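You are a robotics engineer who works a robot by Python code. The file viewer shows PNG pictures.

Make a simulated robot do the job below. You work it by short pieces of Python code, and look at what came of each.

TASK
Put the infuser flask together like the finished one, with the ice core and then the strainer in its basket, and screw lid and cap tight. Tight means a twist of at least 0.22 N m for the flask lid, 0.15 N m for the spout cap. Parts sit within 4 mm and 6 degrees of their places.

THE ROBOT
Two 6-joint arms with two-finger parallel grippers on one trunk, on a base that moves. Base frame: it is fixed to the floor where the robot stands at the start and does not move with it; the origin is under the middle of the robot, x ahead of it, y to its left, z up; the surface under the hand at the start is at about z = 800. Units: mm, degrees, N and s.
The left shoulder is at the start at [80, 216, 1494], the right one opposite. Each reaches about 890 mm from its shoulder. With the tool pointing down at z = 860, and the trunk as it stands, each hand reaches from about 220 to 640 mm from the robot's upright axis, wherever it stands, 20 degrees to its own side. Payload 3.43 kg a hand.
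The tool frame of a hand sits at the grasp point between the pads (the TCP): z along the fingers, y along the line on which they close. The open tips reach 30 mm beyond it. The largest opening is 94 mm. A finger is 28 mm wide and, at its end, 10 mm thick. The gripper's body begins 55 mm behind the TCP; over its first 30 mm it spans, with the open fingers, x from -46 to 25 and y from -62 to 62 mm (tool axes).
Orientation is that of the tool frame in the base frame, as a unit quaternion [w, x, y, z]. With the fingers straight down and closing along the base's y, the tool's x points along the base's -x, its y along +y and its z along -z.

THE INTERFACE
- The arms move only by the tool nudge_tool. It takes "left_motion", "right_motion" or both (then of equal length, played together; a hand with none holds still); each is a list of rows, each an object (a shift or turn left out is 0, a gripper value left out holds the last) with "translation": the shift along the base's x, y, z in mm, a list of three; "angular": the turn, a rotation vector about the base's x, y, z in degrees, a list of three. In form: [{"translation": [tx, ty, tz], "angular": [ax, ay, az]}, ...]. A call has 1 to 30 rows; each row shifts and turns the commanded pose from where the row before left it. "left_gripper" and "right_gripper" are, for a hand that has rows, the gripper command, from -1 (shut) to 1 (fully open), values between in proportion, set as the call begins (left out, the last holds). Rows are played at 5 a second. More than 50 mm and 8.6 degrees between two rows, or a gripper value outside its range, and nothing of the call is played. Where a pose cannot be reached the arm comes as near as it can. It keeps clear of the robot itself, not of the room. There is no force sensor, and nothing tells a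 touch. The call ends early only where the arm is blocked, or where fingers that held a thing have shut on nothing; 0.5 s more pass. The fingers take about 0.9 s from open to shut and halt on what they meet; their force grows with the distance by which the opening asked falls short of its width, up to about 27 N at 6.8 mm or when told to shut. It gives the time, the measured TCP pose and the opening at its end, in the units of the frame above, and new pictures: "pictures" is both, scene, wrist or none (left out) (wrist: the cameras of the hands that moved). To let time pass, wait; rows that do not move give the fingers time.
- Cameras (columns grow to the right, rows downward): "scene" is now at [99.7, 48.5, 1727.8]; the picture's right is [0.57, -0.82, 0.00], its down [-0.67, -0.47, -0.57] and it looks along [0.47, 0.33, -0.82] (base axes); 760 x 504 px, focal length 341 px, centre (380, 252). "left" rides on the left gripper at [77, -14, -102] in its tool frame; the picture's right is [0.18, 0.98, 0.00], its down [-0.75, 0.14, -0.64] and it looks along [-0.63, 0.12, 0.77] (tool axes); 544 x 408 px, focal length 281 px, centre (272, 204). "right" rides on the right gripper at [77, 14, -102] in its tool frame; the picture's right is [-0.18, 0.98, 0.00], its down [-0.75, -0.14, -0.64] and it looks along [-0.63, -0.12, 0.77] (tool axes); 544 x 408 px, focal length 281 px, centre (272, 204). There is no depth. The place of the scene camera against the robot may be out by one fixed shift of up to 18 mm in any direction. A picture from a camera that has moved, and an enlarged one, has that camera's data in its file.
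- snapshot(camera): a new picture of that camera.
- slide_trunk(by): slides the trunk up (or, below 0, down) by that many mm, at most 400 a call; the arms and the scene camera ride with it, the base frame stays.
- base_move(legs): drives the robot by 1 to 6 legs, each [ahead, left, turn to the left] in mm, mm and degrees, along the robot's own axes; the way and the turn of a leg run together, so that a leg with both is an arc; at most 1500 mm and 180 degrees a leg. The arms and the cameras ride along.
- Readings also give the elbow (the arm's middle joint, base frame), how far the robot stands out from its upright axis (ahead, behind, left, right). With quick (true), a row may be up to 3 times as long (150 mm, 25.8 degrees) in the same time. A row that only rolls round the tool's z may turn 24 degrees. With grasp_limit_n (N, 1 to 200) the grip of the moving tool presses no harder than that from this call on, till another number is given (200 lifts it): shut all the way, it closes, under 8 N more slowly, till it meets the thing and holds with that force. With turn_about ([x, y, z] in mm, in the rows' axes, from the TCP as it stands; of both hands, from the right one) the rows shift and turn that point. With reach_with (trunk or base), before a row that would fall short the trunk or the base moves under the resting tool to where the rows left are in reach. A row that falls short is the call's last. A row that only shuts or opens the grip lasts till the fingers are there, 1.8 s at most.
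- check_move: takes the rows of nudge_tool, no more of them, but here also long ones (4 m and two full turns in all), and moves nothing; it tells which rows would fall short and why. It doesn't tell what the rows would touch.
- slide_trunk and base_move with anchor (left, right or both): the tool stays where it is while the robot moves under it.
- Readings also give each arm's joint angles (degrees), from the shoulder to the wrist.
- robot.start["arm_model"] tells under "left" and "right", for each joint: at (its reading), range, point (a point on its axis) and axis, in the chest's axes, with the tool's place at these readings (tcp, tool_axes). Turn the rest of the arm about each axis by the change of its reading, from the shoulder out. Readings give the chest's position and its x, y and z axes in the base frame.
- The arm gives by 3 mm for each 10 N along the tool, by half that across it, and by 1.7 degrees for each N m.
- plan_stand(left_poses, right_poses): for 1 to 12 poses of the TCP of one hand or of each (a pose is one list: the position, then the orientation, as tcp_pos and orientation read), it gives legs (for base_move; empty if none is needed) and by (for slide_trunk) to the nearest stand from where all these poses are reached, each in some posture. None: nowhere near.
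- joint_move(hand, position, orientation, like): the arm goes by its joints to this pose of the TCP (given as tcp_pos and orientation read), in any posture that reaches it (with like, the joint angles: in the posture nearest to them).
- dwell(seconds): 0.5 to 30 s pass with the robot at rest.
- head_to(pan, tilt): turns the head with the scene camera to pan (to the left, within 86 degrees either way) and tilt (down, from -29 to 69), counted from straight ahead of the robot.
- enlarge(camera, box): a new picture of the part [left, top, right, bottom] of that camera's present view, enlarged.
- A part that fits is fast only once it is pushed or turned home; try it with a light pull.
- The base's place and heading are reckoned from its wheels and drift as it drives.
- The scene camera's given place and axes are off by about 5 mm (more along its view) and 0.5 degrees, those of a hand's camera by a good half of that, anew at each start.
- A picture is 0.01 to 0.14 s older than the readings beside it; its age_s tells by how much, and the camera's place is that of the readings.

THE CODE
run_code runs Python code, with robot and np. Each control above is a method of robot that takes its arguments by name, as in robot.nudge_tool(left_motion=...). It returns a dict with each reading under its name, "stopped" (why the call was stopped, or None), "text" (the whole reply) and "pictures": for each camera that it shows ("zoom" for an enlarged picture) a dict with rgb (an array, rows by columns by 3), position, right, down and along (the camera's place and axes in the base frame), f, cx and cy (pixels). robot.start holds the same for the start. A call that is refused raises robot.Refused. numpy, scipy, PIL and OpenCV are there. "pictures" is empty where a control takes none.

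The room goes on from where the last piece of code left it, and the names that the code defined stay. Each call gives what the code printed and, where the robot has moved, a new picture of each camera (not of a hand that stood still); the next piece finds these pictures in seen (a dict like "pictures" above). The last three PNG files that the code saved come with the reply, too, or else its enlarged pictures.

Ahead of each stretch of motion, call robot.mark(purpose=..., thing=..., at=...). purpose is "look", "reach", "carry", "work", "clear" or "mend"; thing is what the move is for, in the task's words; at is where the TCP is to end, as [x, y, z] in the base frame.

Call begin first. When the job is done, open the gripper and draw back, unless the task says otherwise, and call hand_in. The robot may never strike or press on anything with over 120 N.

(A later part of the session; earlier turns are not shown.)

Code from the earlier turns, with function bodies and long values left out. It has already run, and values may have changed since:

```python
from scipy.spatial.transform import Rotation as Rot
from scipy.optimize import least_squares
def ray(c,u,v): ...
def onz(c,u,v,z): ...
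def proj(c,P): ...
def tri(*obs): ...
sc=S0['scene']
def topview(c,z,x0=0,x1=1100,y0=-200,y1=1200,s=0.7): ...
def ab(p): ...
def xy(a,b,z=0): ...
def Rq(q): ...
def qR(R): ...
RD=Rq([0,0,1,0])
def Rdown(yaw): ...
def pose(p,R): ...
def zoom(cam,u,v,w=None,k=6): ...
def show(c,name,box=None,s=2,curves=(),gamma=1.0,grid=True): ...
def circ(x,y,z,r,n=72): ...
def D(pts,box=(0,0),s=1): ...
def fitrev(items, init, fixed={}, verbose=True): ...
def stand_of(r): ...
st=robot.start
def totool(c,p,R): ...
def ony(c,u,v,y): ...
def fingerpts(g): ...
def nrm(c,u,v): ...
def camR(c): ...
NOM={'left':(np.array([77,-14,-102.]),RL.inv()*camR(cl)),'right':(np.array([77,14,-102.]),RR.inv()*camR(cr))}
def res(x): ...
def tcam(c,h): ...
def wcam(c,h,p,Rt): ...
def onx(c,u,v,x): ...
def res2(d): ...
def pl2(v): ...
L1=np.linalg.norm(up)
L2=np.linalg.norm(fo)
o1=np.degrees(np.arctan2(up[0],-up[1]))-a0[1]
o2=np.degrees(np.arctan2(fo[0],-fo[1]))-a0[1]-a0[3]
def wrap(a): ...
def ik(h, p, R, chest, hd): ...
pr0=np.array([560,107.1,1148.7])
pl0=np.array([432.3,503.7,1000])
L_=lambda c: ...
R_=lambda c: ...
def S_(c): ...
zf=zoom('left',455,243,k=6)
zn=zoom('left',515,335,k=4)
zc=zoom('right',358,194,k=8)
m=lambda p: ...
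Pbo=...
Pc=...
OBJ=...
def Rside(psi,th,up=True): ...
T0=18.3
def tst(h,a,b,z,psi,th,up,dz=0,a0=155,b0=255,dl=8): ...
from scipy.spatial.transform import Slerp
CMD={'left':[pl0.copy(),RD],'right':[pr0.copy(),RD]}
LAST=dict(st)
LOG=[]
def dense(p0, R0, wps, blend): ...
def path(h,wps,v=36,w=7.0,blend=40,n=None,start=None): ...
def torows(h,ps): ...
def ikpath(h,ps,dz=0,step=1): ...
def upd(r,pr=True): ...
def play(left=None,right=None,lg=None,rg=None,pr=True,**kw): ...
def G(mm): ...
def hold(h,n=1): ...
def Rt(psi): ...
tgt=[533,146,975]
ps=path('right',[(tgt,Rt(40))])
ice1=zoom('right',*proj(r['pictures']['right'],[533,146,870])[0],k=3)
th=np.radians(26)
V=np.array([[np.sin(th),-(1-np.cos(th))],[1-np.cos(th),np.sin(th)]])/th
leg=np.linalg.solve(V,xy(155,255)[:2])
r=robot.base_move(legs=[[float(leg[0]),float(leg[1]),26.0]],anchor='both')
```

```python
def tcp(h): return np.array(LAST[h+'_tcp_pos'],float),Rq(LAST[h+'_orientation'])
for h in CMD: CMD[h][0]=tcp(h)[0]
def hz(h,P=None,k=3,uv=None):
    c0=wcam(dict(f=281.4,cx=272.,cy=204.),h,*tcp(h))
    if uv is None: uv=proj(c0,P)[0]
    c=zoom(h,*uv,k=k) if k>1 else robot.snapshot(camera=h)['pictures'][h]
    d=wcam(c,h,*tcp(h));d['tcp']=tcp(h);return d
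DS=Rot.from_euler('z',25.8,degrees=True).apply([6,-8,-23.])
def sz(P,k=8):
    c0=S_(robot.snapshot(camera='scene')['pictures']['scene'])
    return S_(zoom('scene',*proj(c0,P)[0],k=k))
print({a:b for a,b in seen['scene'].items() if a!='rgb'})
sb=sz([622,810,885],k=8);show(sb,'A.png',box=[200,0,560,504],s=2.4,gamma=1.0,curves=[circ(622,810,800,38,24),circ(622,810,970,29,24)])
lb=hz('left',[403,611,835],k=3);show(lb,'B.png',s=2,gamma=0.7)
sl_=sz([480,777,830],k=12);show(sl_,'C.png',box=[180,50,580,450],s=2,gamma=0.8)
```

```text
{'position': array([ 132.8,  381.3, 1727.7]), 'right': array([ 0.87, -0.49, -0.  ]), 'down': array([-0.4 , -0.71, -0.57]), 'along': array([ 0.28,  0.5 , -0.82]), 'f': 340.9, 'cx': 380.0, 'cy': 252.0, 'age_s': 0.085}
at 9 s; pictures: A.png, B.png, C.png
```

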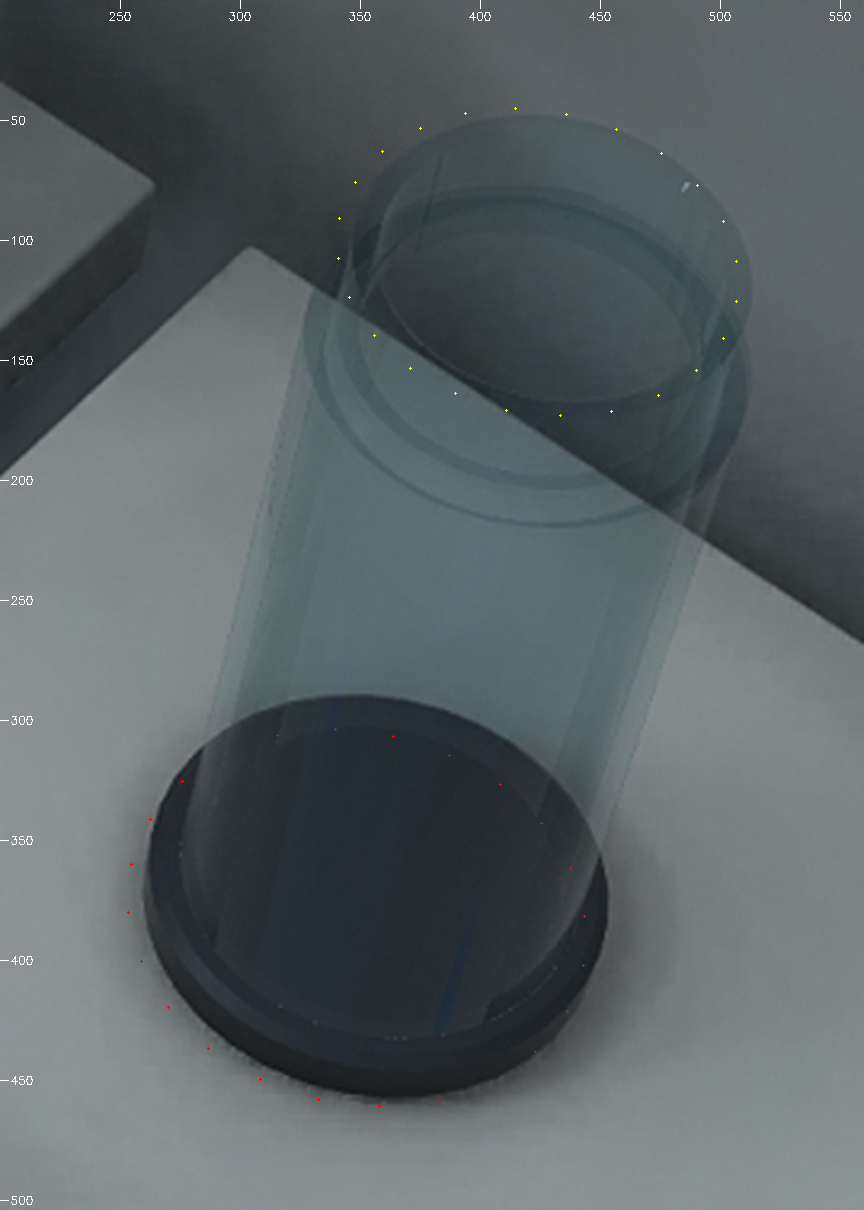

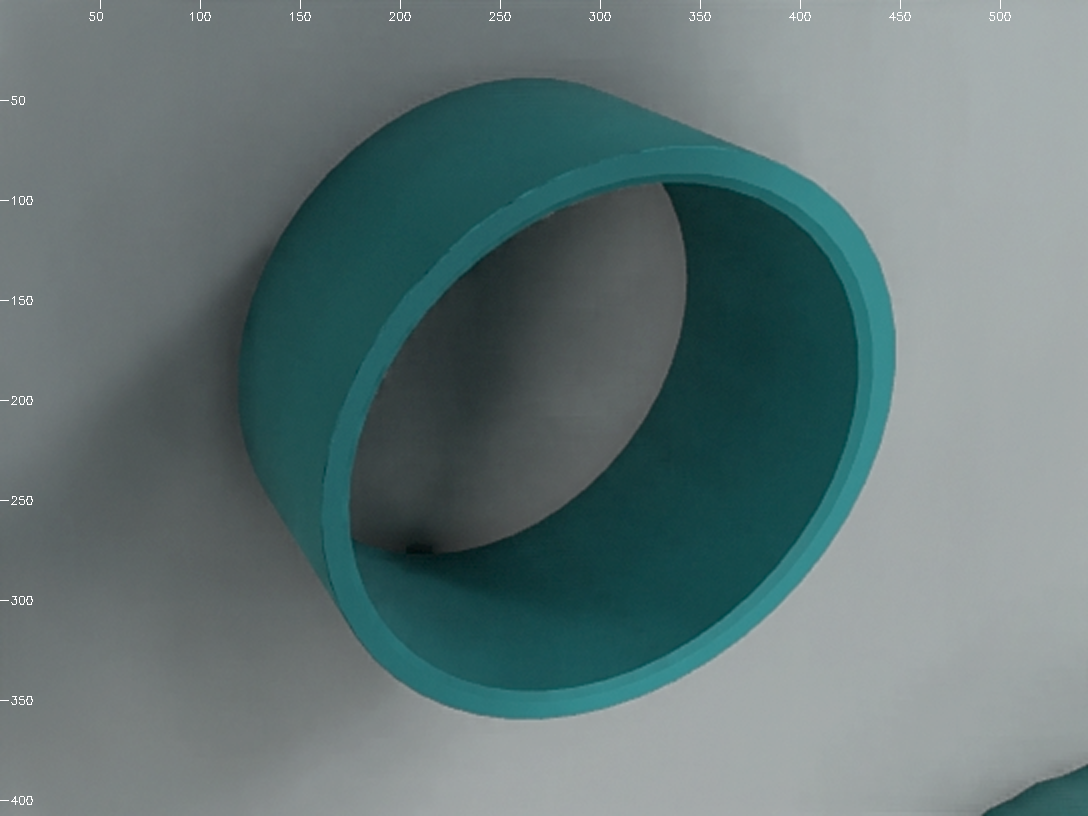

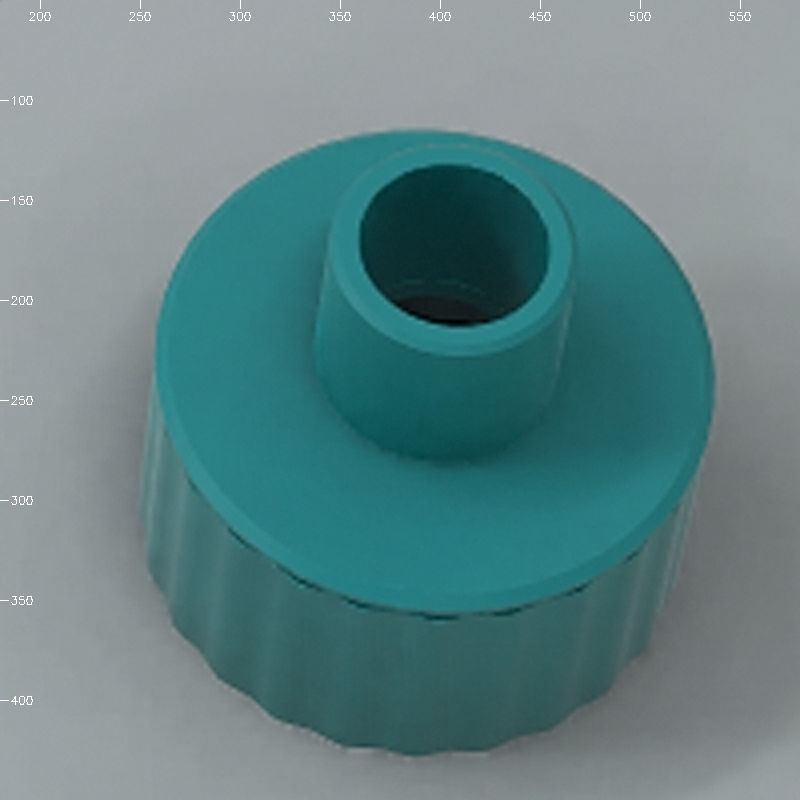

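```python
from scipy.ndimage import map_coordinates,gaussian_filter
def snap(c,x,y,z,r,arcs=((-180,180),),win=3,step=6,thr=1.2):
    if 'sm' not in c: c['sm']=np.stack([gaussian_filter(c['rgb'][...,k].astype(float),0.8) for k in range(3)])
    a0=np.arctan2(c['position'][1]-y,c['position'][0]-x);out=[]
    for lo,hi in arcs:
        for t in np.radians(np.arange(lo,hi+.1,step))+a0:
            q=proj(c,[[x+r*np.cos(t+e),y+r*np.sin(t+e),z] for e in(0,0.01)]);tg=q[1]-q[0];tg/=np.linalg.norm(tg);n=np.array([tg[1],-tg[0]])
            if not(4<q[0,0]<c['rgb'].shape[1]-4 and 4<q[0,1]<c['rgb'].shape[0]-4): continue
            s=np.arange(-win-1,win+1.01,0.2);pr=0
            for o in(-2,-1,0,1,2):
                pts=q[0]+s[:,None]*n+o*tg-0.5
                pr=pr+np.stack([map_coordinates(c['sm'][k],[pts[:,1],pts[:,0]],order=1) for k in range(3)])/5
            g=np.linalg.norm(pr[:,10:]-pr[:,:-10],axis=0)/2;i=g.argmax()
            if g[i]>thr and 0<i<len(g)-1: out.append(tuple(q[0]+s[i+5]*n))
    return out
def autofit(items,init,fixed={},wins=(6,3,2),prior={},verbose=True):
    # items: (cam, zname, rname, arcs)
    P=dict(init);names=list(init)
    val=lambda Q,k:Q[k] if isinstance(k,str) else k
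    for win in wins:
        Q={**fixed,**P};obs=[]
        for c,zn,rn,arcs in items:
            pts=snap(c,Q['x'],Q['y'],Q.get('z0',0)+val(Q,zn),val(Q,rn),arcs,win)
            obs.append((np.array(c['position'],float),np.array([ray(c,u,v)[1] for u,v in pts]).reshape(-1,3),zn,rn))
        def res(x):
            Q={**fixed,**dict(zip(names,x))};out=[]
            for o,d,zn,rn in obs:
                p=o+d*((Q.get('z0',0)+val(Q,zn)-o[2])/d[:,2:]);out.append(np.hypot(p[:,0]-Q['x'],p[:,1]-Q['y'])-val(Q,rn))
            return np.concatenate(out+[[0.15*(Q[k]-m)/sg for k,(m,sg) in prior.items()]])
        s=least_squares(res,[P[n] for n in names],loss='cauchy',f_scale=0.25);P=dict(zip(names,s.x))
    Q={**fixed,**P}
    if verbose: print({k:round(float(v),2) for k,v in P.items()},'mad',round(float(np.median(abs(s.fun))),2),[len(o[1]) for o in obs])
    Q['curves']=[circ(Q['x'],Q['y'],Q.get('z0',0)+val(Q,zn),val(Q,rn),48) for c,zn,rn,arcs in items]
    return Q
ALL=((-180,174),);NEAR=((-72,72),)
m=lambda p:D(p,(200,0),2.4)
Pbo=fitrev([(sb,m([(143,890),(175,990),(270,1070),(400,1097),(520,1060),(585,985)]),0,'rf'),
(sb,m([(150,850),(205,745),(340,694),(480,722),(570,795),(608,900)]),'zf','rf'),
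(sb,m([(181,850),(220,948),(316,1022),(400,1039),(500,1016),(560,965)]),'zf','rb'),
(sb,m([(303,335),(340,425),(440,502),(550,528),(660,505),(730,450),(752,380)]),'zs','rb'),
(sb,m([(355,220),(410,145),(530,115),(660,155),(735,225),(753,290)]),'zt','rn')],dict(x=625,y=808,rf=38,zf=10,rb=33,zs=150,zt=170,rn=29),dict(z0=800))
m=lambda p:D(p,(0,0),2)
P=fitrev([(lb,m([(240,380),(300,205),(420,105),(530,78)]),0,'r'),(lb,m([(322,520),(400,300),(690,145),(895,350),(780,605),(530,719)]),'h','r')],dict(x=403,y=611,r=38,h=58),dict(z0=800))
Ps=autofit([(lb,0,'r',NEAR),(lb,'h','r',ALL),(lb,0,'ri',((130,225),))],{**P,'ri':33.6},dict(z0=800))
m=lambda p:D(p,(180,50),2)
P=fitrev([(sl_,m([(146,560),(215,675),(345,745),(490,750),(615,685),(675,585)]),0,'r'),(sl_,m([(185,475),(280,570),(440,620),(560,596),(645,540)]),'h','r'),(sl_,m([(157,345),(230,195),(410,130),(600,187),(714,380)]),'h2','r'),(sl_,m([(316,360),(350,425),(440,460),(520,435)]),'h3','rs'),(sl_,m([(329,240),(370,320),(460,357),(540,325),(578,250)]),'hs','rs'),(sl_,m([(360,240),(450,164),(550,245),(460,326),(390,303),(520,187)]),'ht','ri')],dict(x=480,y=777,r=35,h=36,h2=38,h3=39,hs=64,rs=15,ht=65,ri=11),dict(z0=800))
ll=hz('left',[P['x'],P['y'],835],k=4)
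Pd=autofit([(ll,0,'r',NEAR),(ll,'h','r',NEAR),(ll,'ht','ri',ALL)],dict(x=481,y=775,r=35,h=35.5,ht=65,ri=11),dict(z0=800),wins=(10,6,3,2))
show(ll,'A.png',s=2,curves=Pd['curves']);show(lb,'B.png',s=1.5,curves=Ps['curves'])
ri_=hz('right',[531,147,865],k=3)
Pi=autofit([(ri_,0,'r',((-50,50),)),(ri_,'h','r',((80,280),)),(ri_,'hk','rk',((100,260),))],dict(x=533,y=146,r=19.7,h=76,hk=96,rk=7.4),dict(z0=800),wins=(14,8,3,2))
show(ri_,'C.png',s=2,curves=Pi['curves'],gamma=0.7)
```

```text
{'x': 624.6, 'y': 809.7, 'rf': 37.3, 'zf': 10.8, 'rb': 32.8, 'zs': 147.8, 'zt': 167.2, 'rn': 29.2} rms 0.39
{'x': 403.7, 'y': 610.9, 'r': 37.8, 'h': 58.5} rms 0.21
{'x': 403.77, 'y': 610.79, 'r': 37.76, 'h': 58.83, 'ri': 34.16} mad 0.08 [25, 59, 16]
{'x': 484.6, 'y': 777.4, 'r': 34.3, 'h': 35.4, 'h2': 37.4, 'h3': 39.8, 'hs': 64.9, 'rs': 14.9, 'ht': 65.8, 'ri': 11.5} rms 0.17
{'x': 481.93, 'y': 776.73, 'r': 34.01, 'h': 35.72, 'ht': 65.62, 'ri': 11.45} mad 0.08 [24, 24, 60]
{'x': 533.53, 'y': 146.77, 'r': 19.65, 'h': 75.91, 'hk': 102.65, 'rk': 5.46} mad 0.05 [17, 34, 17]
at 9 s; pictures: A.png, B.png, C.png
```

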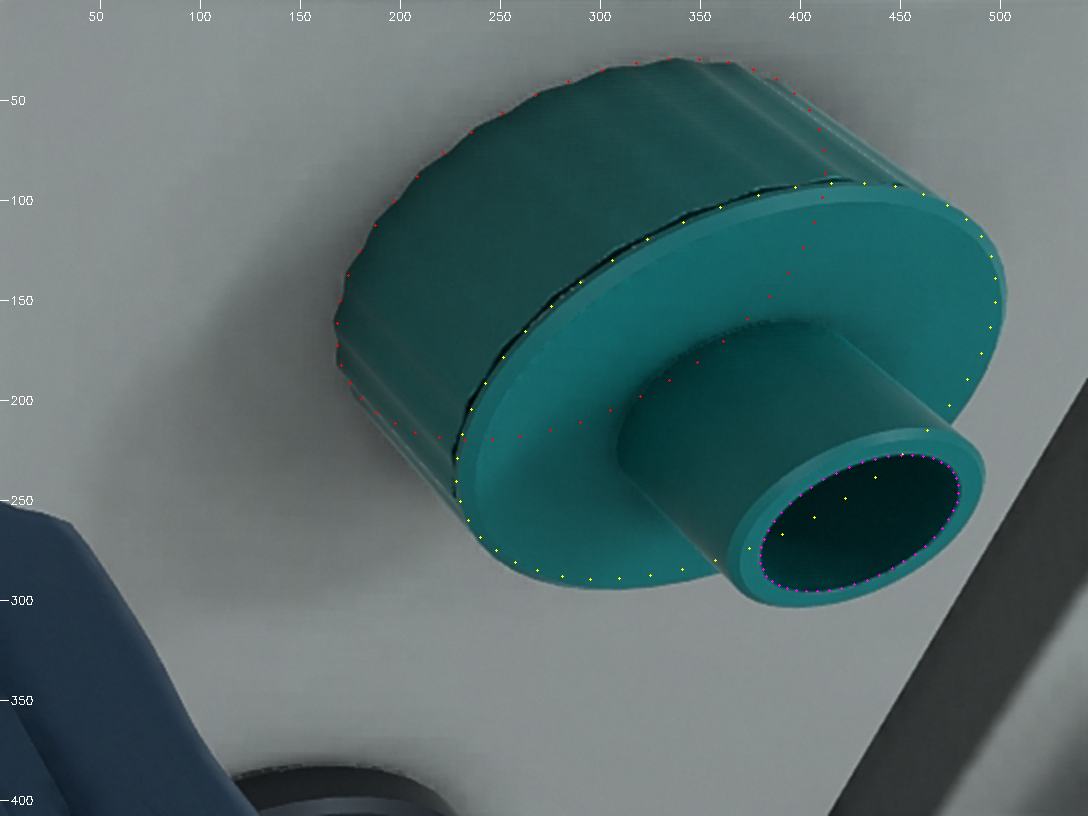

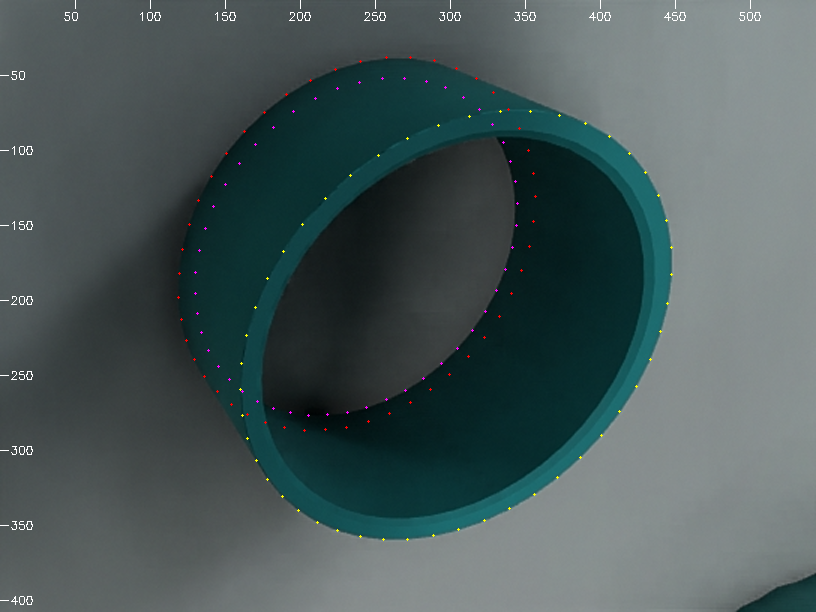

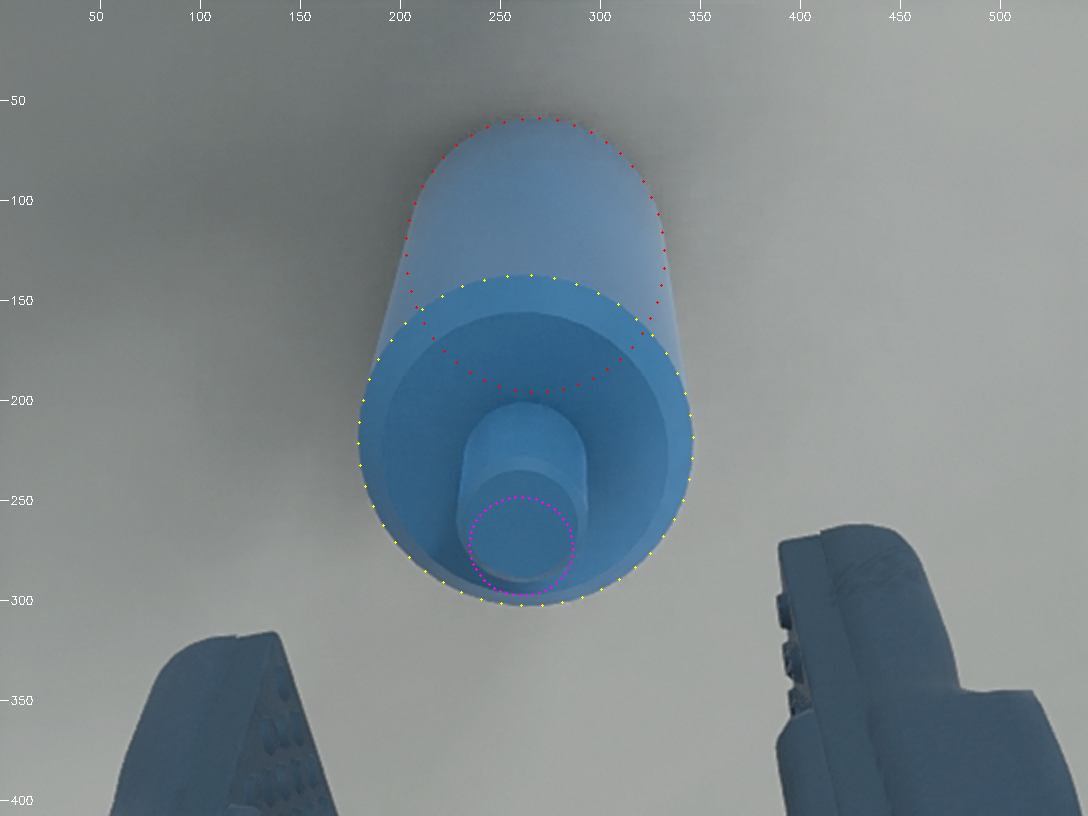

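```python
def chest():
    ax=LAST['chest axes'][0];return np.array(LAST['chest position']),np.degrees(np.arctan2(ax[1],ax[0]))
def fk(h,J):
    ch,hd=chest();sg=1 if h=='left' else -1;Rc=Rot.from_euler('z',hd,degrees=True);R1=Rc*Rot.from_euler('z',J[0]*sg,degrees=True)
    t1=np.radians(J[1]+o1);t2=np.radians(J[1]+J[2]+o2)
    w=ch+Rc.apply([79.6,215.6*sg,0.2])+R1.apply([L1*np.sin(t1)+L2*np.sin(t2),0,-L1*np.cos(t1)-L2*np.cos(t2)])
    R=R1*Rot.from_euler('y',-(J[1]+J[2]),degrees=True)*Rot.from_euler('ZYZ',[J[3]*sg,-J[4],J[5]*sg],degrees=True)*RD
    return w+205*R.apply([0,0,1]),R
def ikn(h,p,R,like=None):
    J0=np.array(LAST[h+'_joint angles'])[[0,1,3,4,5,6]] if like is None else np.array(like)
    return min(ik(h,p,R,*chest()),key=lambda x:np.abs(x[0]-J0).sum())[0]
def jway(h,p,R,like=None,n=8,start=None,lin=1.0):
    p0,R0=start or CMD[h];J0=ikn(h,p0,R0);J1=ikn(h,p,R,like);out=[]
    for t in np.arange(1,n+1)/n:
        q,Q=fk(h,J0+(J1-J0)*t);out.append((q*(1-lin)+lin*(p0+(np.array(p)-p0)*t),Q))
    return out
BOT=np.array([624.3,809.7,0])
Rb=Rside(-12+T0,20,True);dirb=xy(np.cos(np.radians(-12)),np.sin(np.radians(-12)))
gb=BOT+[0,0,918]-Rb.apply([0,0,12]);pre=gb-75*dirb+[0,0,15]
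ps=path('left',jway('left',pre,Rb,like=[9,15,60,80,-25,90]),blend=0,w=7.5)
ikpath('left',ps,step=2)
print(robot.check_move(left_motion=torows('left',ps))['text'])
print(ikn('left',gb,Rb,[9,15,60,80,-25,90]))
```

```text
0 [ -26.    6.  103.    2. -108.    3.] m6 dJ1 tcp [570. 352.] 998 wrist [569. 358.] 1203
2 [ -19.    5.  102.   10. -104.    7.] m11 dJ4 tcp [588. 374.] 992 wrist [582. 409.] 1194
4 [-11.   6.  99.  18. -99.  13.] m15 dJ4 tcp [606. 397.] 986 wrist [593. 461.] 1181
6 [ -4.   6.  95.  26. -95.  18.] m20 dJ3 tcp [624. 419.] 981 wrist [598. 508.] 1164
8 [  2.   7.  91.  34. -90.  24.] m25 dJ3 tcp [641. 439.] 976 wrist [599. 548.] 1145
10 [  6.   8.  87.  41. -85.  31.] m29 dJ3 tcp [656. 459.] 971 wrist [597. 581.] 1124
12 [ 10.   8.  82.  47. -80.  37.] m35 dJ3 tcp [671. 478.] 966 wrist [592. 607.] 1104
14 [ 13.   9.  77.  53. -74.  44.] m40 dJ3 tcp [686. 496.] 961 wrist [586. 627.] 1083
16 [ 15.   9.  73.  59. -68.  51.] m47 dJ3 tcp [700. 514.] 957 wrist [579. 639.] 1064
18 [ 16.  10.  70.  64. -61.  58.] m53 dJ3 tcp [715. 531.] 952 wrist [573. 646.] 1047
20 [ 17.  10.  66.  70. -54.  65.] m61 dJ3 tcp [728. 548.] 948 wrist [569. 647.] 1032
22 [ 16.  10.  63.  75. -46.  73.] m61 dJ4 tcp [742. 565.] 944 wrist [568. 643.] 1020
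24 [ 15.  11.  61.  80. -37.  81.] m58 dJ4 tcp [755. 581.] 939 wrist [571. 636.] 1010
26 [ 14.  12.  59.  83. -32.  86.] m57 dJ1 tcp [763. 591.] 937 wrist [574. 631.] 1007
every row is in reach
[  9.06  32.08  22.64 113.7  -29.41  52.7 ]
at 9 s; pictures: scene
```

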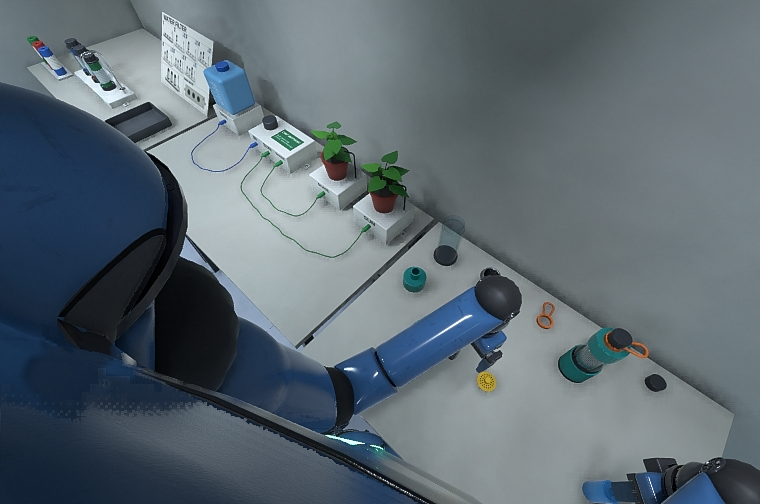

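```python
gb=BOT+[0,0,926]-Rb.apply([0,0,12]);pre=gb-70*dirb+[0,0,10]
robot.mark(purpose='reach',thing='flask body',at=gb.tolist())
r=play(left=path('left',jway('left',pre,Rb,like=[9,15,60,80,-25,90]),blend=0,w=7.8))
c1=hz('left',BOT+[0,0,815],k=3);c2=hz('left',BOT+[0,0,950],k=1.5)
show(c1,'A.png',s=2,gamma=0.7,curves=[circ(*BOT[:2],800,37.8,24),circ(*BOT[:2],810,37.8,24)])
show(c2,'B.png',s=2,gamma=0.9,curves=[circ(*BOT[:2],948,32.8,24),circ(*BOT[:2],967,29.2,24)])
```

```text
t 14.8 stopped None chest [63.5, 294.0, 1494.2]
  left [546.  800.5 939.9] err [ 2.5 -0.3 -0.2] [-0.15  0.13 -0.1 ] gap 94.2 [13.6, 12.6, 0.0, 58.6, 82.0, -31.4, 86.7]
  right [528.9 147.9 975.7] err [-0.5  0.   0.3] [0.1  0.06 0.01] gap 39.1 [23.3, -8.3, 0.0, 114.2, 0.0, -105.9, -55.8]
at 15 s; pictures: scene, left, A.png, B.png
```

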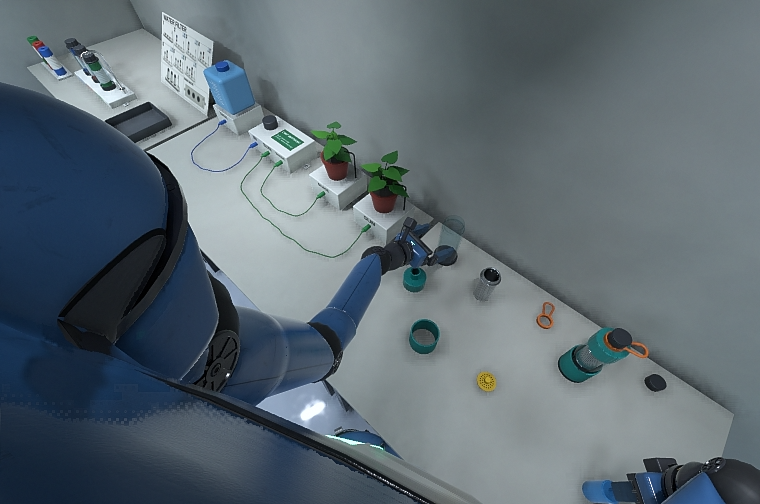

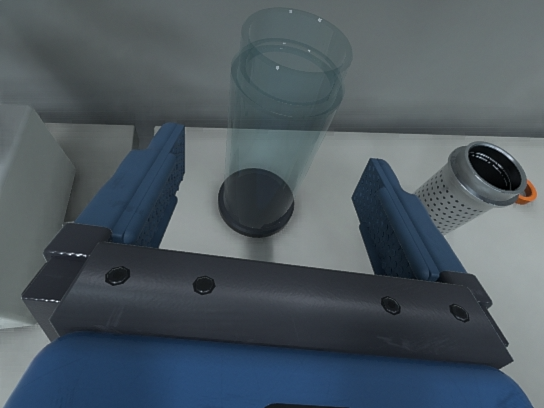

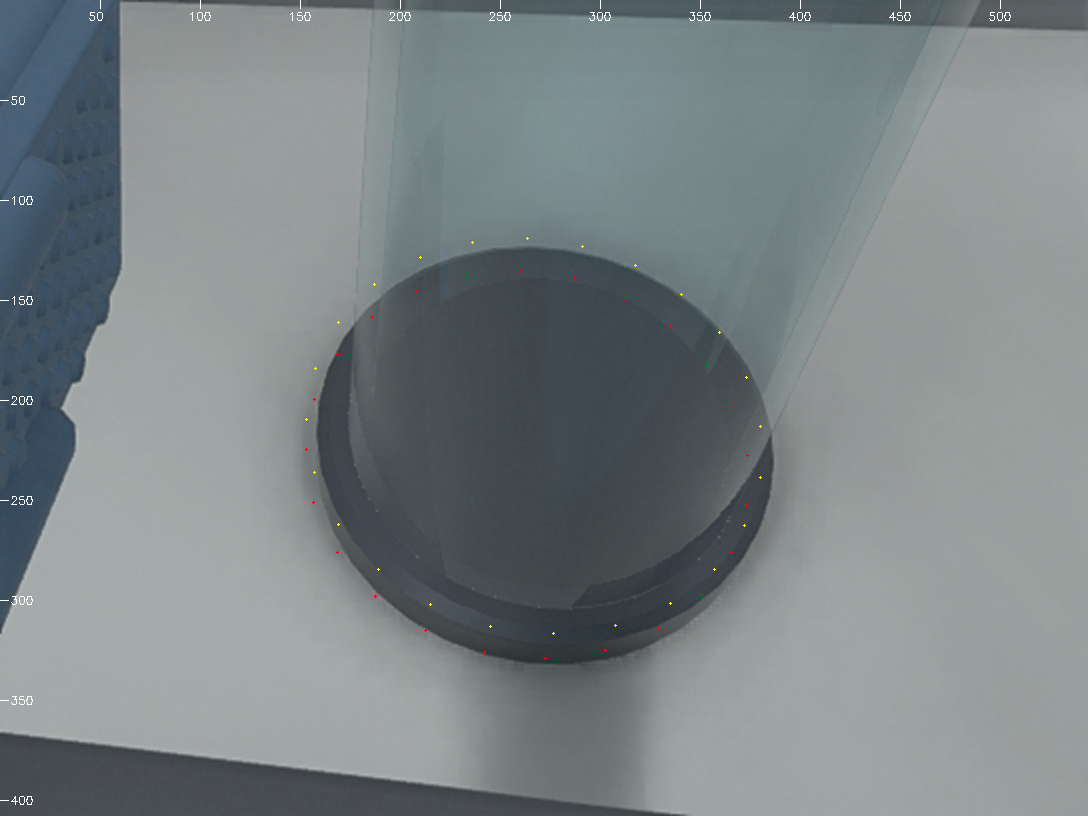

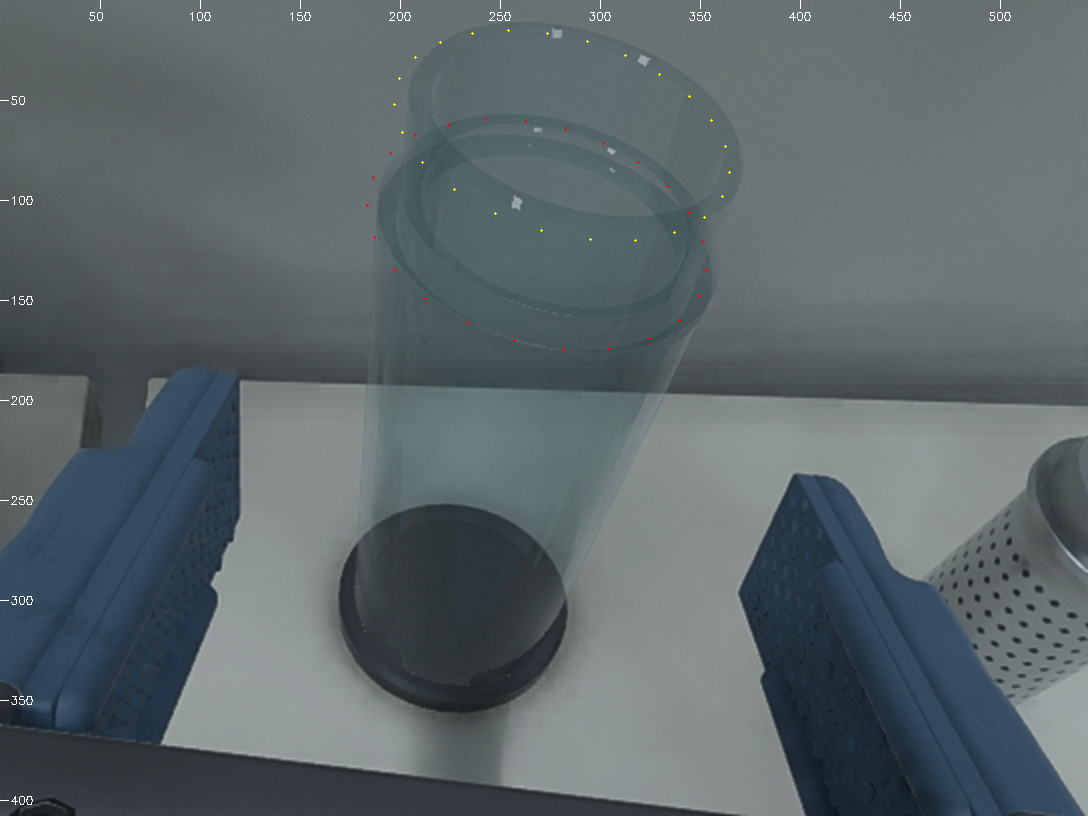

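```python
FAR=((100,260),)
P1=autofit([(c1,0,'rf',((-50,50),)),(c1,'zf','rf',((80,280),))],dict(x=623,y=807.5,rf=37.8,zf=10),dict(z0=800),wins=(5,3,2))
c3=hz('left',BOT+[0,0,960],k=3)
P2=autofit([(c3,'zt','rn',((85,275),)),(c3,'zt','rni',((-60,60),))],dict(zt=170,rn=29.2,rni=25.5),dict(z0=800,x=P1['x'],y=P1['y']),wins=(8,4,2))
show(c3,'A.png',s=2,gamma=0.9,curves=P2['curves'])
c4=hz('left',[633,645,880],k=2.6)
show(c4,'B.png',s=2,gamma=0.8,curves=[circ(633,645,800,24,24),circ(633,645,902,28.5,24),circ(633,645,911.5,24,24)])
c5=sz([633,645,860],k=10)
show(c5,'C.png',box=[200,0,560,504],s=2,gamma=0.7,curves=[circ(633,645,800,24,24),circ(633,645,902,28.5,24),circ(633,645,911.5,24,24)])
```

```text
{'x': 624.44, 'y': 807.64, 'rf': 38.33, 'zf': 7.2} mad 0.07 [17, 34]
{'zt': 169.42, 'rn': 28.16, 'rni': 25.96} mad 0.07 [30, 21]
at 15 s; pictures: A.png, B.png, C.png
```

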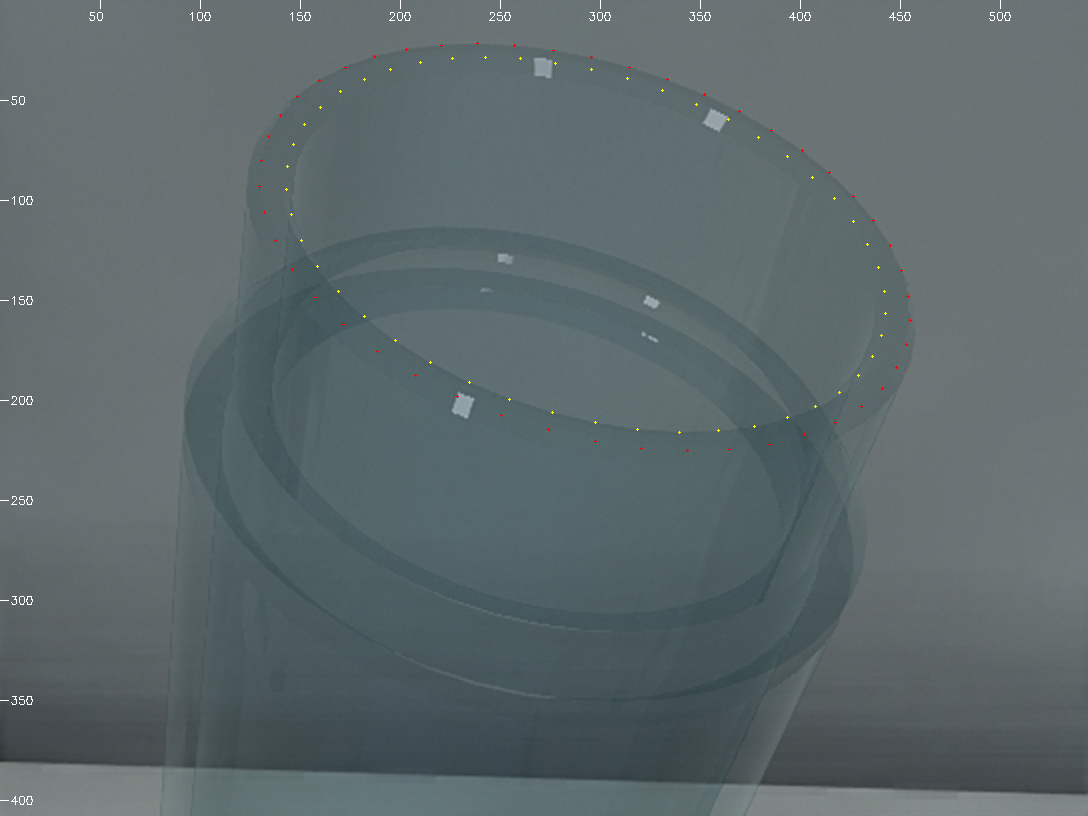

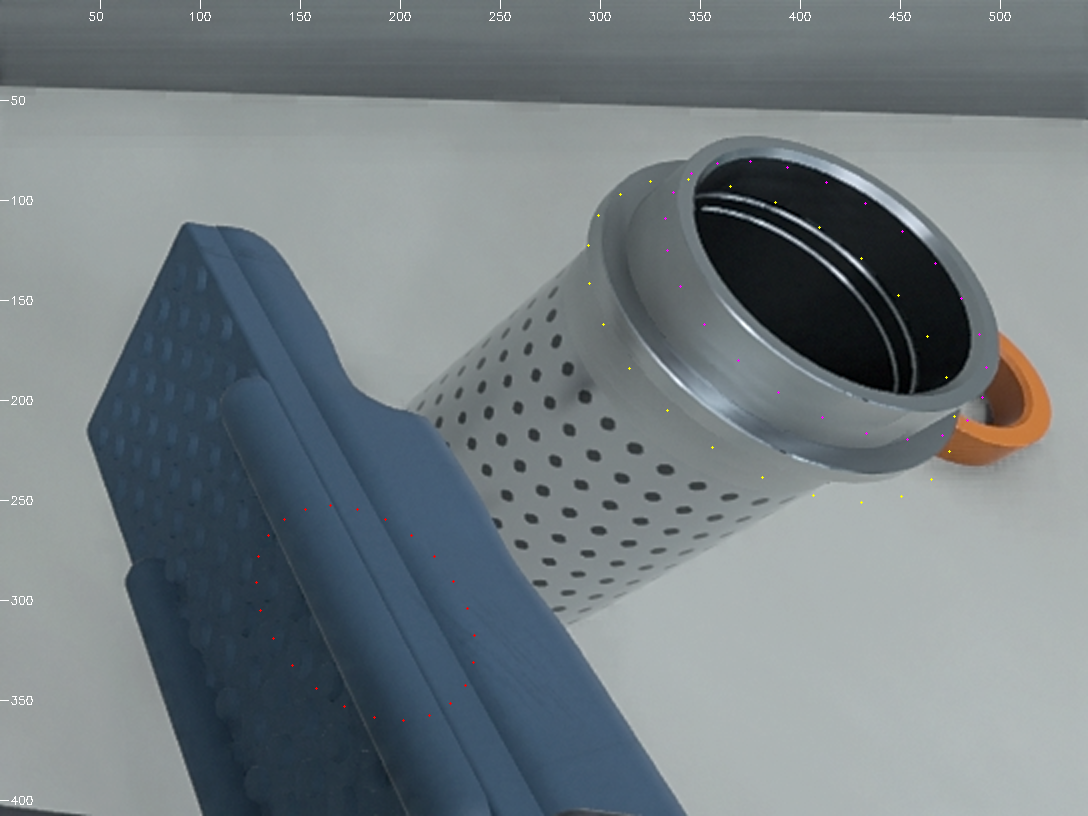

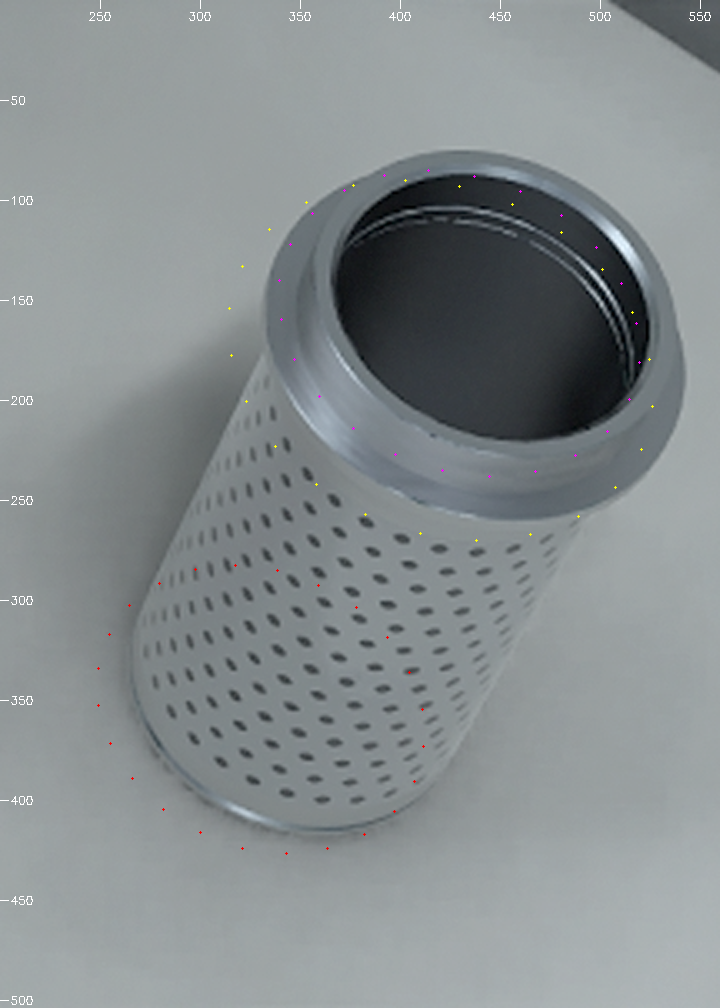

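```python
def off(h): return tcp(h)[0]-CMD[h][0]
BOT=np.array([623,807.5,0])
gb=BOT+[0,0,926]-Rb.apply([0,0,12])
robot.mark(purpose='reach',thing='flask body',at=gb.tolist())
r=play(left=path('left',[(gb-off('left'),Rb)],v=22))
print(tcp('left')[0]-gb)
d1=hz('left',BOT+[0,0,810],k=3);d3=hz('left',BOT+[0,0,962],k=2)
Pq=autofit([(c3,'zt','rn',((70,290),)),(c3,'zt','rni',((-70,70),)),(d3,'zt','rn',((70,290),)),(d3,'zt','rni',((-70,70),))],dict(x=623,y=807.6,zt=170,rn=28.8,rni=25),dict(z0=800),wins=(10,6,3,2))
Pf=autofit([(c1,0,'rf',((-50,50),)),(c1,'zf','rf',((80,280),)),(d1,'zf','rf',((110,250),))],dict(x=623,y=807.5,rf=37.8,zf=8,z0=802),wins=(8,5,3,2))
show(d3,'A.png',s=2,gamma=0.9,curves=Pq['curves'][2:]);show(d1,'B.png',s=2,gamma=0.8,curves=Pf['curves'][2:])
```

```text
t 16.2 stopped None chest [63.6, 294.0, 1494.2]
  left [609.2 804.6 931.3] err [-0.1 -1.9  1. ] [-0.02  0.14 -0.29] gap 94.2 [9.0, 27.2, 0.0, 33.9, 102.1, -27.5, 65.8]
  right [529.  147.9 975.6] err [-0.4  0.   0.2] [0.1  0.06 0.01] gap 39.1 [23.3, -8.3, 0.0, 114.2, 0.0, -105.9, -55.8]
[-2.59 -1.66  1.2 ]
{'x': 617.61, 'y': 807.58, 'zt': 172.73, 'rn': 27.56, 'rni': 24.21} mad 0.13 [30, 19, 15, 12]
{'x': 618.52, 'y': 807.75, 'rf': 36.76, 'zf': 6.99, 'z0': 810.02} mad 0.07 [17, 34, 8]
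at 16 s; pictures: scene, left, A.png, B.png
```

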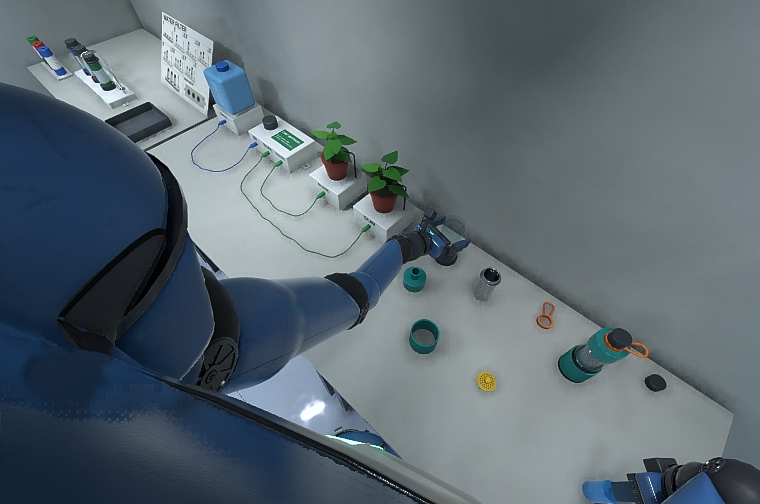

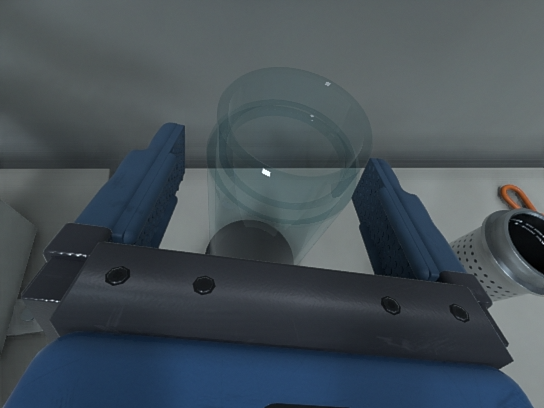

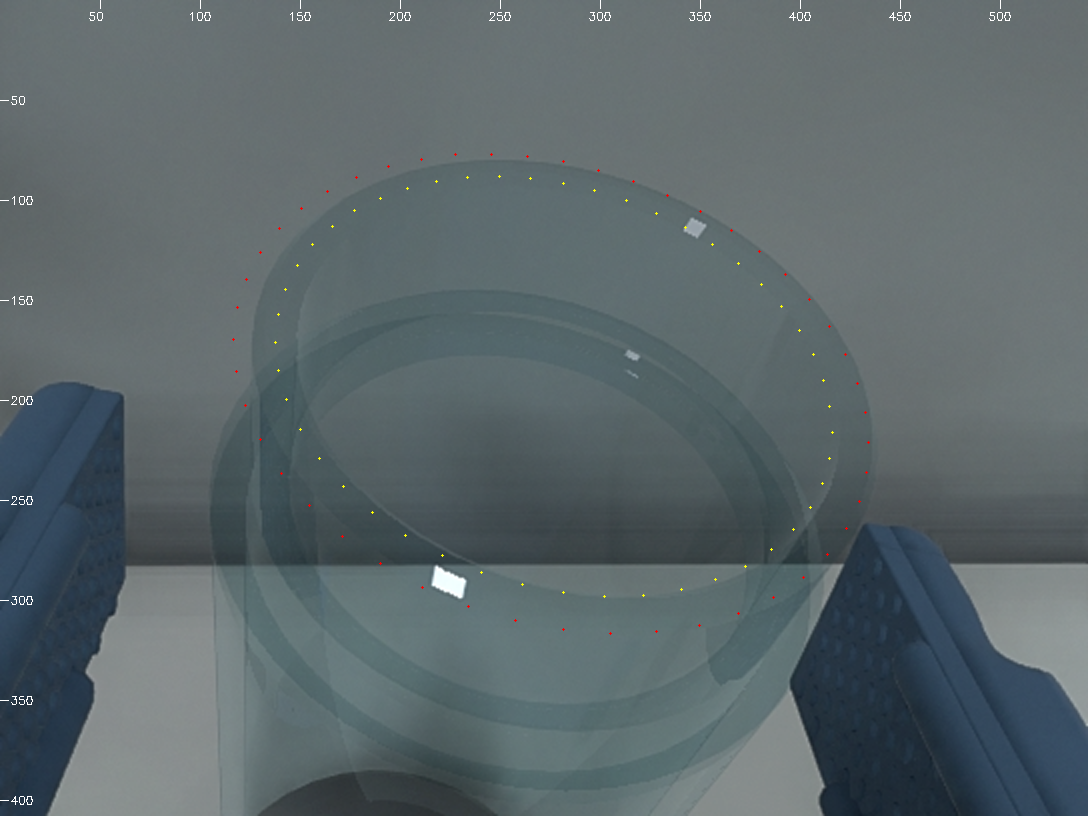

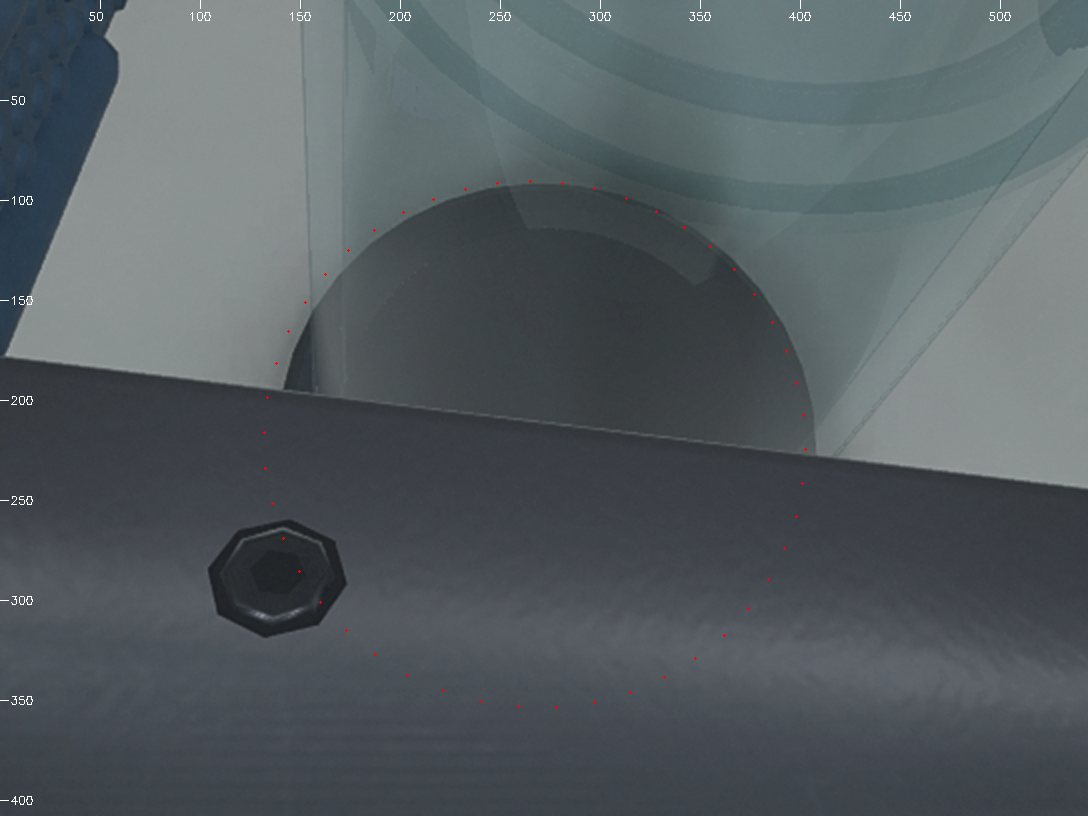

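```python
cm1=LOG[-2][0]['left'];cm2=LOG[-1][0]['left']
e1,e3=[wcam(c,'left',*cm1) for c in(c1,c3)];f1,f3=[wcam(c,'left',*cm2) for c in(d1,d3)]
Pq=autofit([(e3,'zt','rn',((70,290),)),(e3,'zt','rni',((-70,70),)),(f3,'zt','rn',((70,290),)),(f3,'zt','rni',((-70,70),))],dict(x=620.5,y=807.8,zt=170,rn=28.8,rni=25.2),dict(z0=800),wins=(10,6,3,2))
Pf=autofit([(e1,0,'rf',((-50,50),)),(e1,'zf','rf',((80,280),)),(f1,'zf','rf',((110,250),))],dict(x=621,y=807.8,rf=37.8,zf=7,z0=802),wins=(8,5,3,2))
show(f3,'A.png',s=1.5,gamma=0.9,curves=Pq['curves'][2:]);show(f1,'B.png',s=1.5,gamma=0.8,curves=Pf['curves'][2:]);show(e3,'C.png',s=1.5,curves=Pq['curves'][2:])
raw=robot.snapshot(camera='left')['pictures']['left']
print(cm2[0],np.array(raw['position'])-cm2[1].apply(NOM['left'][0]),tcp('left')[0],fk('left',np.array(LAST['left_joint angles'])[[0,1,3,4,5,6]])[0])
print(cm1[0],fk('left',np.array(LOG[-2][1]['left_joint angles'])[[0,1,3,4,5,6]])[0])
```

```text
{'x': 620.22, 'y': 808.12, 'zt': 170.76, 'rn': 27.82, 'rni': 25.8} mad 0.06 [32, 23, 7, 17]
{'x': 620.92, 'y': 808.36, 'rf': 37.99, 'zf': 7.22, 'z0': 802.64} mad 0.08 [17, 34, 23]
[609.31 806.54 930.31] [608.83 805.81 933.66] [609.2 804.6 931.3] [609.4  805.25 932.64]
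[543.51 800.78 940.1 ] [544.8  799.81 940.96]
at 16 s; pictures: A.png, B.png, C.png
```

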